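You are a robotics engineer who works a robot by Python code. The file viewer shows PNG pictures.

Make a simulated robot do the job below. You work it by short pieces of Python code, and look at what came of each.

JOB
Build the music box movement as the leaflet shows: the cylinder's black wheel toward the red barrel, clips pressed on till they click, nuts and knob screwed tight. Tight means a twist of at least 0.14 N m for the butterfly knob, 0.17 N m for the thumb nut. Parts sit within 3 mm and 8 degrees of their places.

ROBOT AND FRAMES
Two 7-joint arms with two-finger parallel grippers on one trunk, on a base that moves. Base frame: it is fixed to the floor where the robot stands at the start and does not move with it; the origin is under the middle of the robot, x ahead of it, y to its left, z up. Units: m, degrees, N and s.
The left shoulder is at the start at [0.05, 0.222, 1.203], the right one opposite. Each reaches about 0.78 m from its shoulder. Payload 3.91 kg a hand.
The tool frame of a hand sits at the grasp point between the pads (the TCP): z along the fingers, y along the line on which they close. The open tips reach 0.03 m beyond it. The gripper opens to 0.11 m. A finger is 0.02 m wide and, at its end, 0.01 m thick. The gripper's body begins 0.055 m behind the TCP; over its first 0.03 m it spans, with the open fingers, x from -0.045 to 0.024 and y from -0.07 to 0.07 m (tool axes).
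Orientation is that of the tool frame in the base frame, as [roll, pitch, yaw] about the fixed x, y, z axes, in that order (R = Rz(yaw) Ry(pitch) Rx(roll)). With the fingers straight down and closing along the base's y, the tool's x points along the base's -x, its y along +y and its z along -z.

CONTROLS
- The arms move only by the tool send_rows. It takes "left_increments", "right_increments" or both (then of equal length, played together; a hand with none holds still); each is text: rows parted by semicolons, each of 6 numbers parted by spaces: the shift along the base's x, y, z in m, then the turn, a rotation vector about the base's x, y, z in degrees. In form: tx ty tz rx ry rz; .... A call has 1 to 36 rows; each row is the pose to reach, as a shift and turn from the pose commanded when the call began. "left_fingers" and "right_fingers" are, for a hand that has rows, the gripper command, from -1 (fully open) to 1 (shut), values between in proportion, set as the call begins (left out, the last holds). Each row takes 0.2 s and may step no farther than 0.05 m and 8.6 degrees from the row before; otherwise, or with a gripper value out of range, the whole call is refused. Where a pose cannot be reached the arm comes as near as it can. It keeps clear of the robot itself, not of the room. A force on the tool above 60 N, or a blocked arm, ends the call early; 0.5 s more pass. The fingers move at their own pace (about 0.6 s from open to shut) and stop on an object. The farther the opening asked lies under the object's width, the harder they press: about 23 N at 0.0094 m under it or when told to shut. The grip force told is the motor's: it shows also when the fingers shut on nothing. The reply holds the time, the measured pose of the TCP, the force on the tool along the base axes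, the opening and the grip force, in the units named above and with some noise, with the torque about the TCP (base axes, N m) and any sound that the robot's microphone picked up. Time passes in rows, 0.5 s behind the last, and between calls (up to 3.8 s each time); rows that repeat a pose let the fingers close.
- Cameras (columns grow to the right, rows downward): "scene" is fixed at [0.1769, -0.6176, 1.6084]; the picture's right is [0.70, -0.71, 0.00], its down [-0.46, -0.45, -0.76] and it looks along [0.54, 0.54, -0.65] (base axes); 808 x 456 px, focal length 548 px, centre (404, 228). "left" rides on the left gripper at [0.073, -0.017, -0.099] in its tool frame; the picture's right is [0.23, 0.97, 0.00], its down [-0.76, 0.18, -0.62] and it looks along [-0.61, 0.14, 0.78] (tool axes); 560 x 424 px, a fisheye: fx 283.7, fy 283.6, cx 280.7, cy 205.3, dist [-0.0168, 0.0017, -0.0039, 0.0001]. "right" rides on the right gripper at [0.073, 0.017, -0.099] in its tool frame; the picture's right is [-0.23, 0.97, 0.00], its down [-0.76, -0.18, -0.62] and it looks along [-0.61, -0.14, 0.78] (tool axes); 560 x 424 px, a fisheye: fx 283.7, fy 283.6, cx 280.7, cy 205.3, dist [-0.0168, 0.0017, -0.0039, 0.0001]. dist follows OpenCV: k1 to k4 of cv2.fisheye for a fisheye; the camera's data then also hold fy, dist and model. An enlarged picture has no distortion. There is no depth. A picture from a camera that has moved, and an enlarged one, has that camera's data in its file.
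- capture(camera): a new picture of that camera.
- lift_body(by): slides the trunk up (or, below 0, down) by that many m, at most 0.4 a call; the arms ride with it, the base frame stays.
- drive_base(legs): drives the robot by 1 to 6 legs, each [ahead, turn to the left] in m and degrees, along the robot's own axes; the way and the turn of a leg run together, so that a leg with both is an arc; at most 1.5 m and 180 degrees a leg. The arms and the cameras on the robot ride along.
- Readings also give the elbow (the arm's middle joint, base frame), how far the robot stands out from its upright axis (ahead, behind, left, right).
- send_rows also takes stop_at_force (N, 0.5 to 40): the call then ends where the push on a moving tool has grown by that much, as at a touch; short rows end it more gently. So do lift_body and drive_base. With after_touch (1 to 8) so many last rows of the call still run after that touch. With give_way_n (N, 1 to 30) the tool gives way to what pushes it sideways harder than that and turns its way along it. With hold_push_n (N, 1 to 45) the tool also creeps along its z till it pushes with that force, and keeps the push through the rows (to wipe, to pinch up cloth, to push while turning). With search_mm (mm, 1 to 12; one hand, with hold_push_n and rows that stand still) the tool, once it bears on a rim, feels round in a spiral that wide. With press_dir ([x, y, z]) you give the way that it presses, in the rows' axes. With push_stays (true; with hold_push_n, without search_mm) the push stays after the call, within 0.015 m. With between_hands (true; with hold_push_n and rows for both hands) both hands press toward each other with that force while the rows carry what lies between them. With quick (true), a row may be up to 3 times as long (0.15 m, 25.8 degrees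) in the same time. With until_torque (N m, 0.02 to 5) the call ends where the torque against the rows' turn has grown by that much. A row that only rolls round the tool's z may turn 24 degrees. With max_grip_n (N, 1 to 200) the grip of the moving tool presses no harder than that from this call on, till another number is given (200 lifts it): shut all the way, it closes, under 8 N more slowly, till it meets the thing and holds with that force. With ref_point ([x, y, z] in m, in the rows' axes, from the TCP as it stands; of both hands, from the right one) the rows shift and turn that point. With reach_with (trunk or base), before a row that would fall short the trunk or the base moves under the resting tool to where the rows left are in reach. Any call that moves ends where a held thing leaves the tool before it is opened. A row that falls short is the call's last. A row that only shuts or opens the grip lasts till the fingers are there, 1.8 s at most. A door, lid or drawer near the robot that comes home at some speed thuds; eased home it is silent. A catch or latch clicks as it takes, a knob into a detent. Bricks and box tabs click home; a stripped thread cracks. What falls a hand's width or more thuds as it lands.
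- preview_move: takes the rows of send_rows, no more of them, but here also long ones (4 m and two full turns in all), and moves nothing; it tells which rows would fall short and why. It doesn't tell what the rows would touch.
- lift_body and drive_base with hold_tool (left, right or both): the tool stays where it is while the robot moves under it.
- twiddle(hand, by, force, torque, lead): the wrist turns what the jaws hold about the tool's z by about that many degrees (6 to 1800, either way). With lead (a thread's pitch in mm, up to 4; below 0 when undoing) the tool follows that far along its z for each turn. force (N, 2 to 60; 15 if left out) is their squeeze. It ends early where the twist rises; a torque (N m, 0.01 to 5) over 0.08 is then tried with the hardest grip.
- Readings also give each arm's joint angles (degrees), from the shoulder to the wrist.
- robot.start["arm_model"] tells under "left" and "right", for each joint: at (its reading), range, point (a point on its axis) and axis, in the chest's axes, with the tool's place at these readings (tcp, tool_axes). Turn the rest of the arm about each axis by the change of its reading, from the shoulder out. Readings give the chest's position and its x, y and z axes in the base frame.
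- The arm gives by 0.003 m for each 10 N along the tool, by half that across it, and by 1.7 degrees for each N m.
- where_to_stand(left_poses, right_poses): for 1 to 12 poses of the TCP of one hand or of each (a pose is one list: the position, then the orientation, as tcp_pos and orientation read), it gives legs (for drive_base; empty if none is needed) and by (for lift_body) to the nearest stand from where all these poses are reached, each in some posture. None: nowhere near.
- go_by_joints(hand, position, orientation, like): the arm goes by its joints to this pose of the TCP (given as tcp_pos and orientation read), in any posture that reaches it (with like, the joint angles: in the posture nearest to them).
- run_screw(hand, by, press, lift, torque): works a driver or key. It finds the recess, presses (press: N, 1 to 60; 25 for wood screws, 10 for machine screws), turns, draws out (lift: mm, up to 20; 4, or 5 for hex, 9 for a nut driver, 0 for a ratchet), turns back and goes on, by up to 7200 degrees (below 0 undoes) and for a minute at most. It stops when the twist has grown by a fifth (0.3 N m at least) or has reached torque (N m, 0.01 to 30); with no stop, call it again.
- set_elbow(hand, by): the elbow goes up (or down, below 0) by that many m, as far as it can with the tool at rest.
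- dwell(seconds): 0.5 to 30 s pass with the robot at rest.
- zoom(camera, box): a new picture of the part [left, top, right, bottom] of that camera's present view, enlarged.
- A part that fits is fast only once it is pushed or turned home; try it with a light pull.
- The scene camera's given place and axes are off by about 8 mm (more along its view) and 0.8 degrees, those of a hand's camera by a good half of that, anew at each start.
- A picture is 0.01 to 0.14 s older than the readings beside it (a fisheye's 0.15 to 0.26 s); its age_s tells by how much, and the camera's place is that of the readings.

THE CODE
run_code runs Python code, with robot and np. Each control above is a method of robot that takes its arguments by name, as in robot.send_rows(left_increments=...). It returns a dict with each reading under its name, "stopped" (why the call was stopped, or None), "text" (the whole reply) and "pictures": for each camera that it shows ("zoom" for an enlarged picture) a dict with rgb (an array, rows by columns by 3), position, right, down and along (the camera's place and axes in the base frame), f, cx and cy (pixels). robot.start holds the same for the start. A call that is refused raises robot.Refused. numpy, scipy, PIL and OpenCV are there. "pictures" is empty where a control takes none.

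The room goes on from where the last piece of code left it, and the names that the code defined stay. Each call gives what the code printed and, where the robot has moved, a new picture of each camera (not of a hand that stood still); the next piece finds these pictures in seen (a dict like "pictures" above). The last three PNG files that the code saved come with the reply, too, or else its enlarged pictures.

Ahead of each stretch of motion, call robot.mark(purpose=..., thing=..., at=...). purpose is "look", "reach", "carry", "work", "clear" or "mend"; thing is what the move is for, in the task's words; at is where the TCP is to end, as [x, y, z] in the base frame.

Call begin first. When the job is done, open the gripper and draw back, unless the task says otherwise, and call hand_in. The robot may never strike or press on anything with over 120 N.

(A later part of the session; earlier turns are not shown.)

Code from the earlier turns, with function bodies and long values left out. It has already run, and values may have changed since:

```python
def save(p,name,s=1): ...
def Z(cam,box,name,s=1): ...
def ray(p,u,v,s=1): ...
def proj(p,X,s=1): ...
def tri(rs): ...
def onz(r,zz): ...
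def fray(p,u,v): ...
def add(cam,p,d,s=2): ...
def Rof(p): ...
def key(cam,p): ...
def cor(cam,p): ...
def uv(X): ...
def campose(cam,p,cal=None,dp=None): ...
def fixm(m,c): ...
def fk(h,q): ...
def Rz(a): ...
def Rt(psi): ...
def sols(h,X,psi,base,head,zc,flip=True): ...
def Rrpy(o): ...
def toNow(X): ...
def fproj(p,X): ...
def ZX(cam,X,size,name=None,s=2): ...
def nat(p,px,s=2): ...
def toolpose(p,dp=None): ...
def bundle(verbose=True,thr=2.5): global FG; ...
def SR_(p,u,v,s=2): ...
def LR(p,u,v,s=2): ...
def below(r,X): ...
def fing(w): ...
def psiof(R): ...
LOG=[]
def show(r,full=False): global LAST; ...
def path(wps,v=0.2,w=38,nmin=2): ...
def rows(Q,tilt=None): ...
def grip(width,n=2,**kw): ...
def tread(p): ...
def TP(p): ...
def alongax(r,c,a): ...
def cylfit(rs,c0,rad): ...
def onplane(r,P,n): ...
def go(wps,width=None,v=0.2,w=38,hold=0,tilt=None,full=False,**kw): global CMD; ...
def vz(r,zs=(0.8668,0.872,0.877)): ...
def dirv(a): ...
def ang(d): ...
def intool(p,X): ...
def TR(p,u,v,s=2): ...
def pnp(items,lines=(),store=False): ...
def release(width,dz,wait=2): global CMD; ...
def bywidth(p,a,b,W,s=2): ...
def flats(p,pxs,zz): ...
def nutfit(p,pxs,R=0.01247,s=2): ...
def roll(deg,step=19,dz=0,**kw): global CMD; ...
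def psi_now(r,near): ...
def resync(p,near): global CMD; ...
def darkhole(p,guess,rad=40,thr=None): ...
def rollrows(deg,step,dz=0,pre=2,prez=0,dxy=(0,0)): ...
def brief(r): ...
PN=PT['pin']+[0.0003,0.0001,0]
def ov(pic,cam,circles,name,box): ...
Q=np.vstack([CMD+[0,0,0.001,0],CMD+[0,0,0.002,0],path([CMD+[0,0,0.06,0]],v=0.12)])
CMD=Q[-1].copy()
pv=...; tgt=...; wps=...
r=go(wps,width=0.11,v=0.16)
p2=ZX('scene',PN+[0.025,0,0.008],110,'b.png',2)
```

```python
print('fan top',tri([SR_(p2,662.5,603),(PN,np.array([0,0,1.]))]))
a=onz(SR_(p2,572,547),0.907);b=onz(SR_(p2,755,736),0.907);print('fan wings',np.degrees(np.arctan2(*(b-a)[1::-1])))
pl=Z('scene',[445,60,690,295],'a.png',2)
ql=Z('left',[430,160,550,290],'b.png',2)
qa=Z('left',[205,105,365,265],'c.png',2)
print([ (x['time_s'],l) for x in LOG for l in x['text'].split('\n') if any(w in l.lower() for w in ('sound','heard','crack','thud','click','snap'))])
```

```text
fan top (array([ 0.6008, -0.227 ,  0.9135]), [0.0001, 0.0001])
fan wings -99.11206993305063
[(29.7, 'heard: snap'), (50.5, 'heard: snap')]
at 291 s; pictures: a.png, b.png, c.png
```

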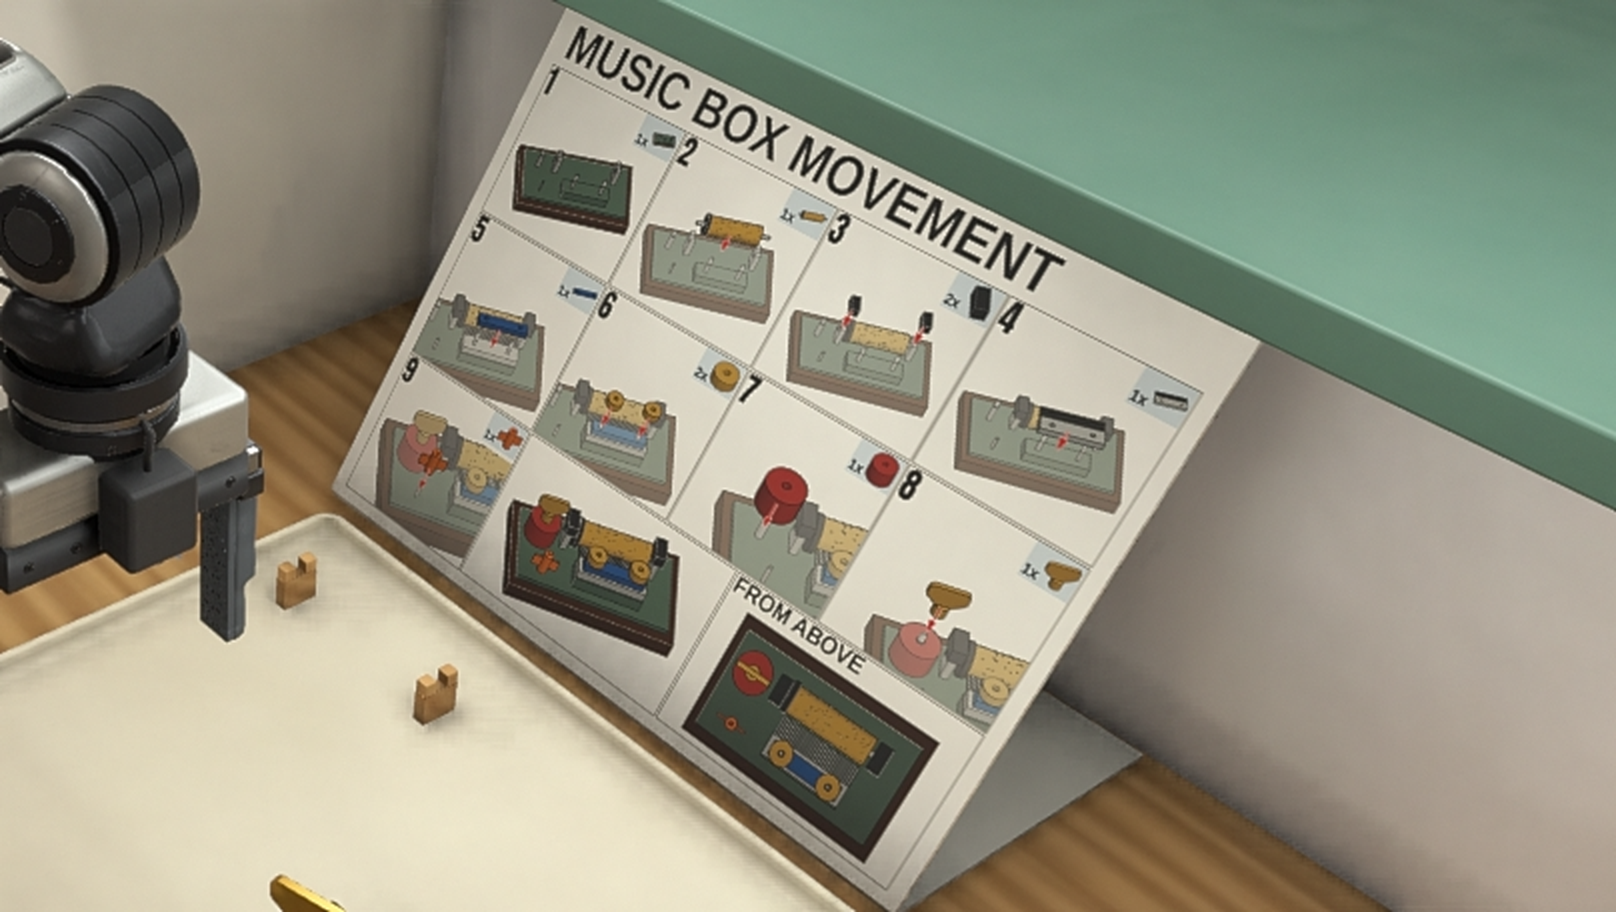

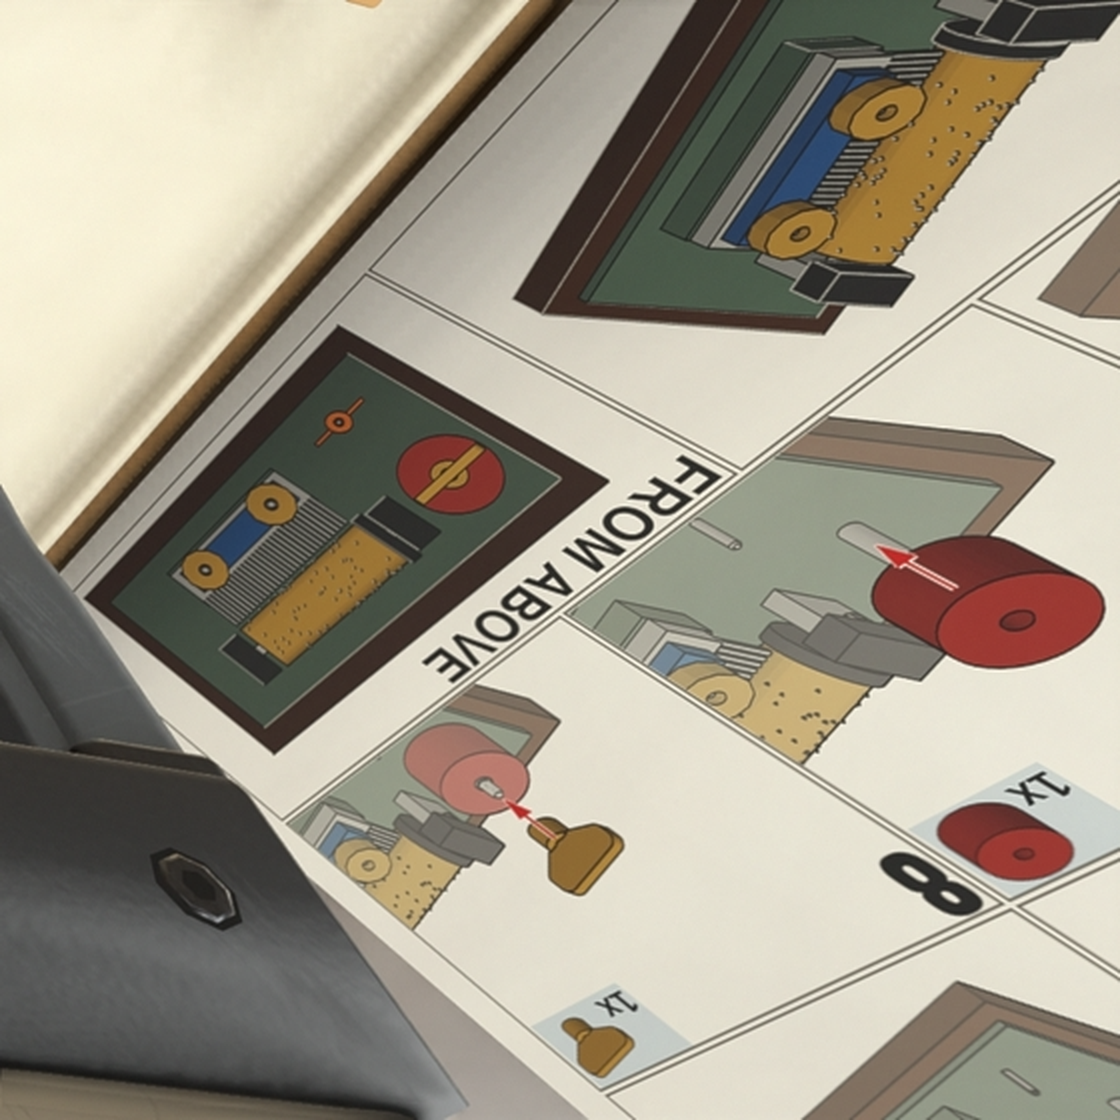

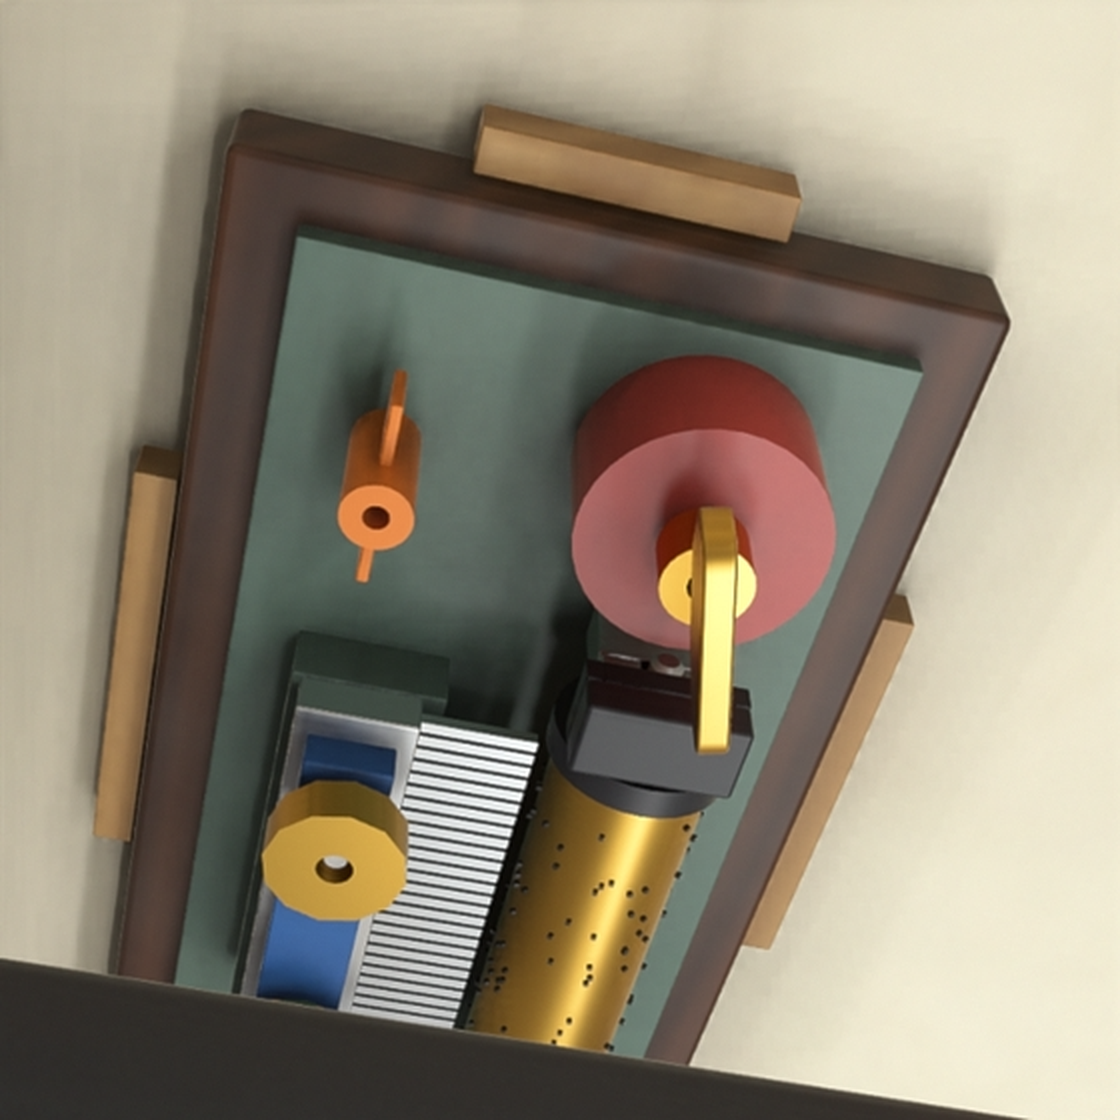

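Request:
hand_in()

```text
Handed in.
```

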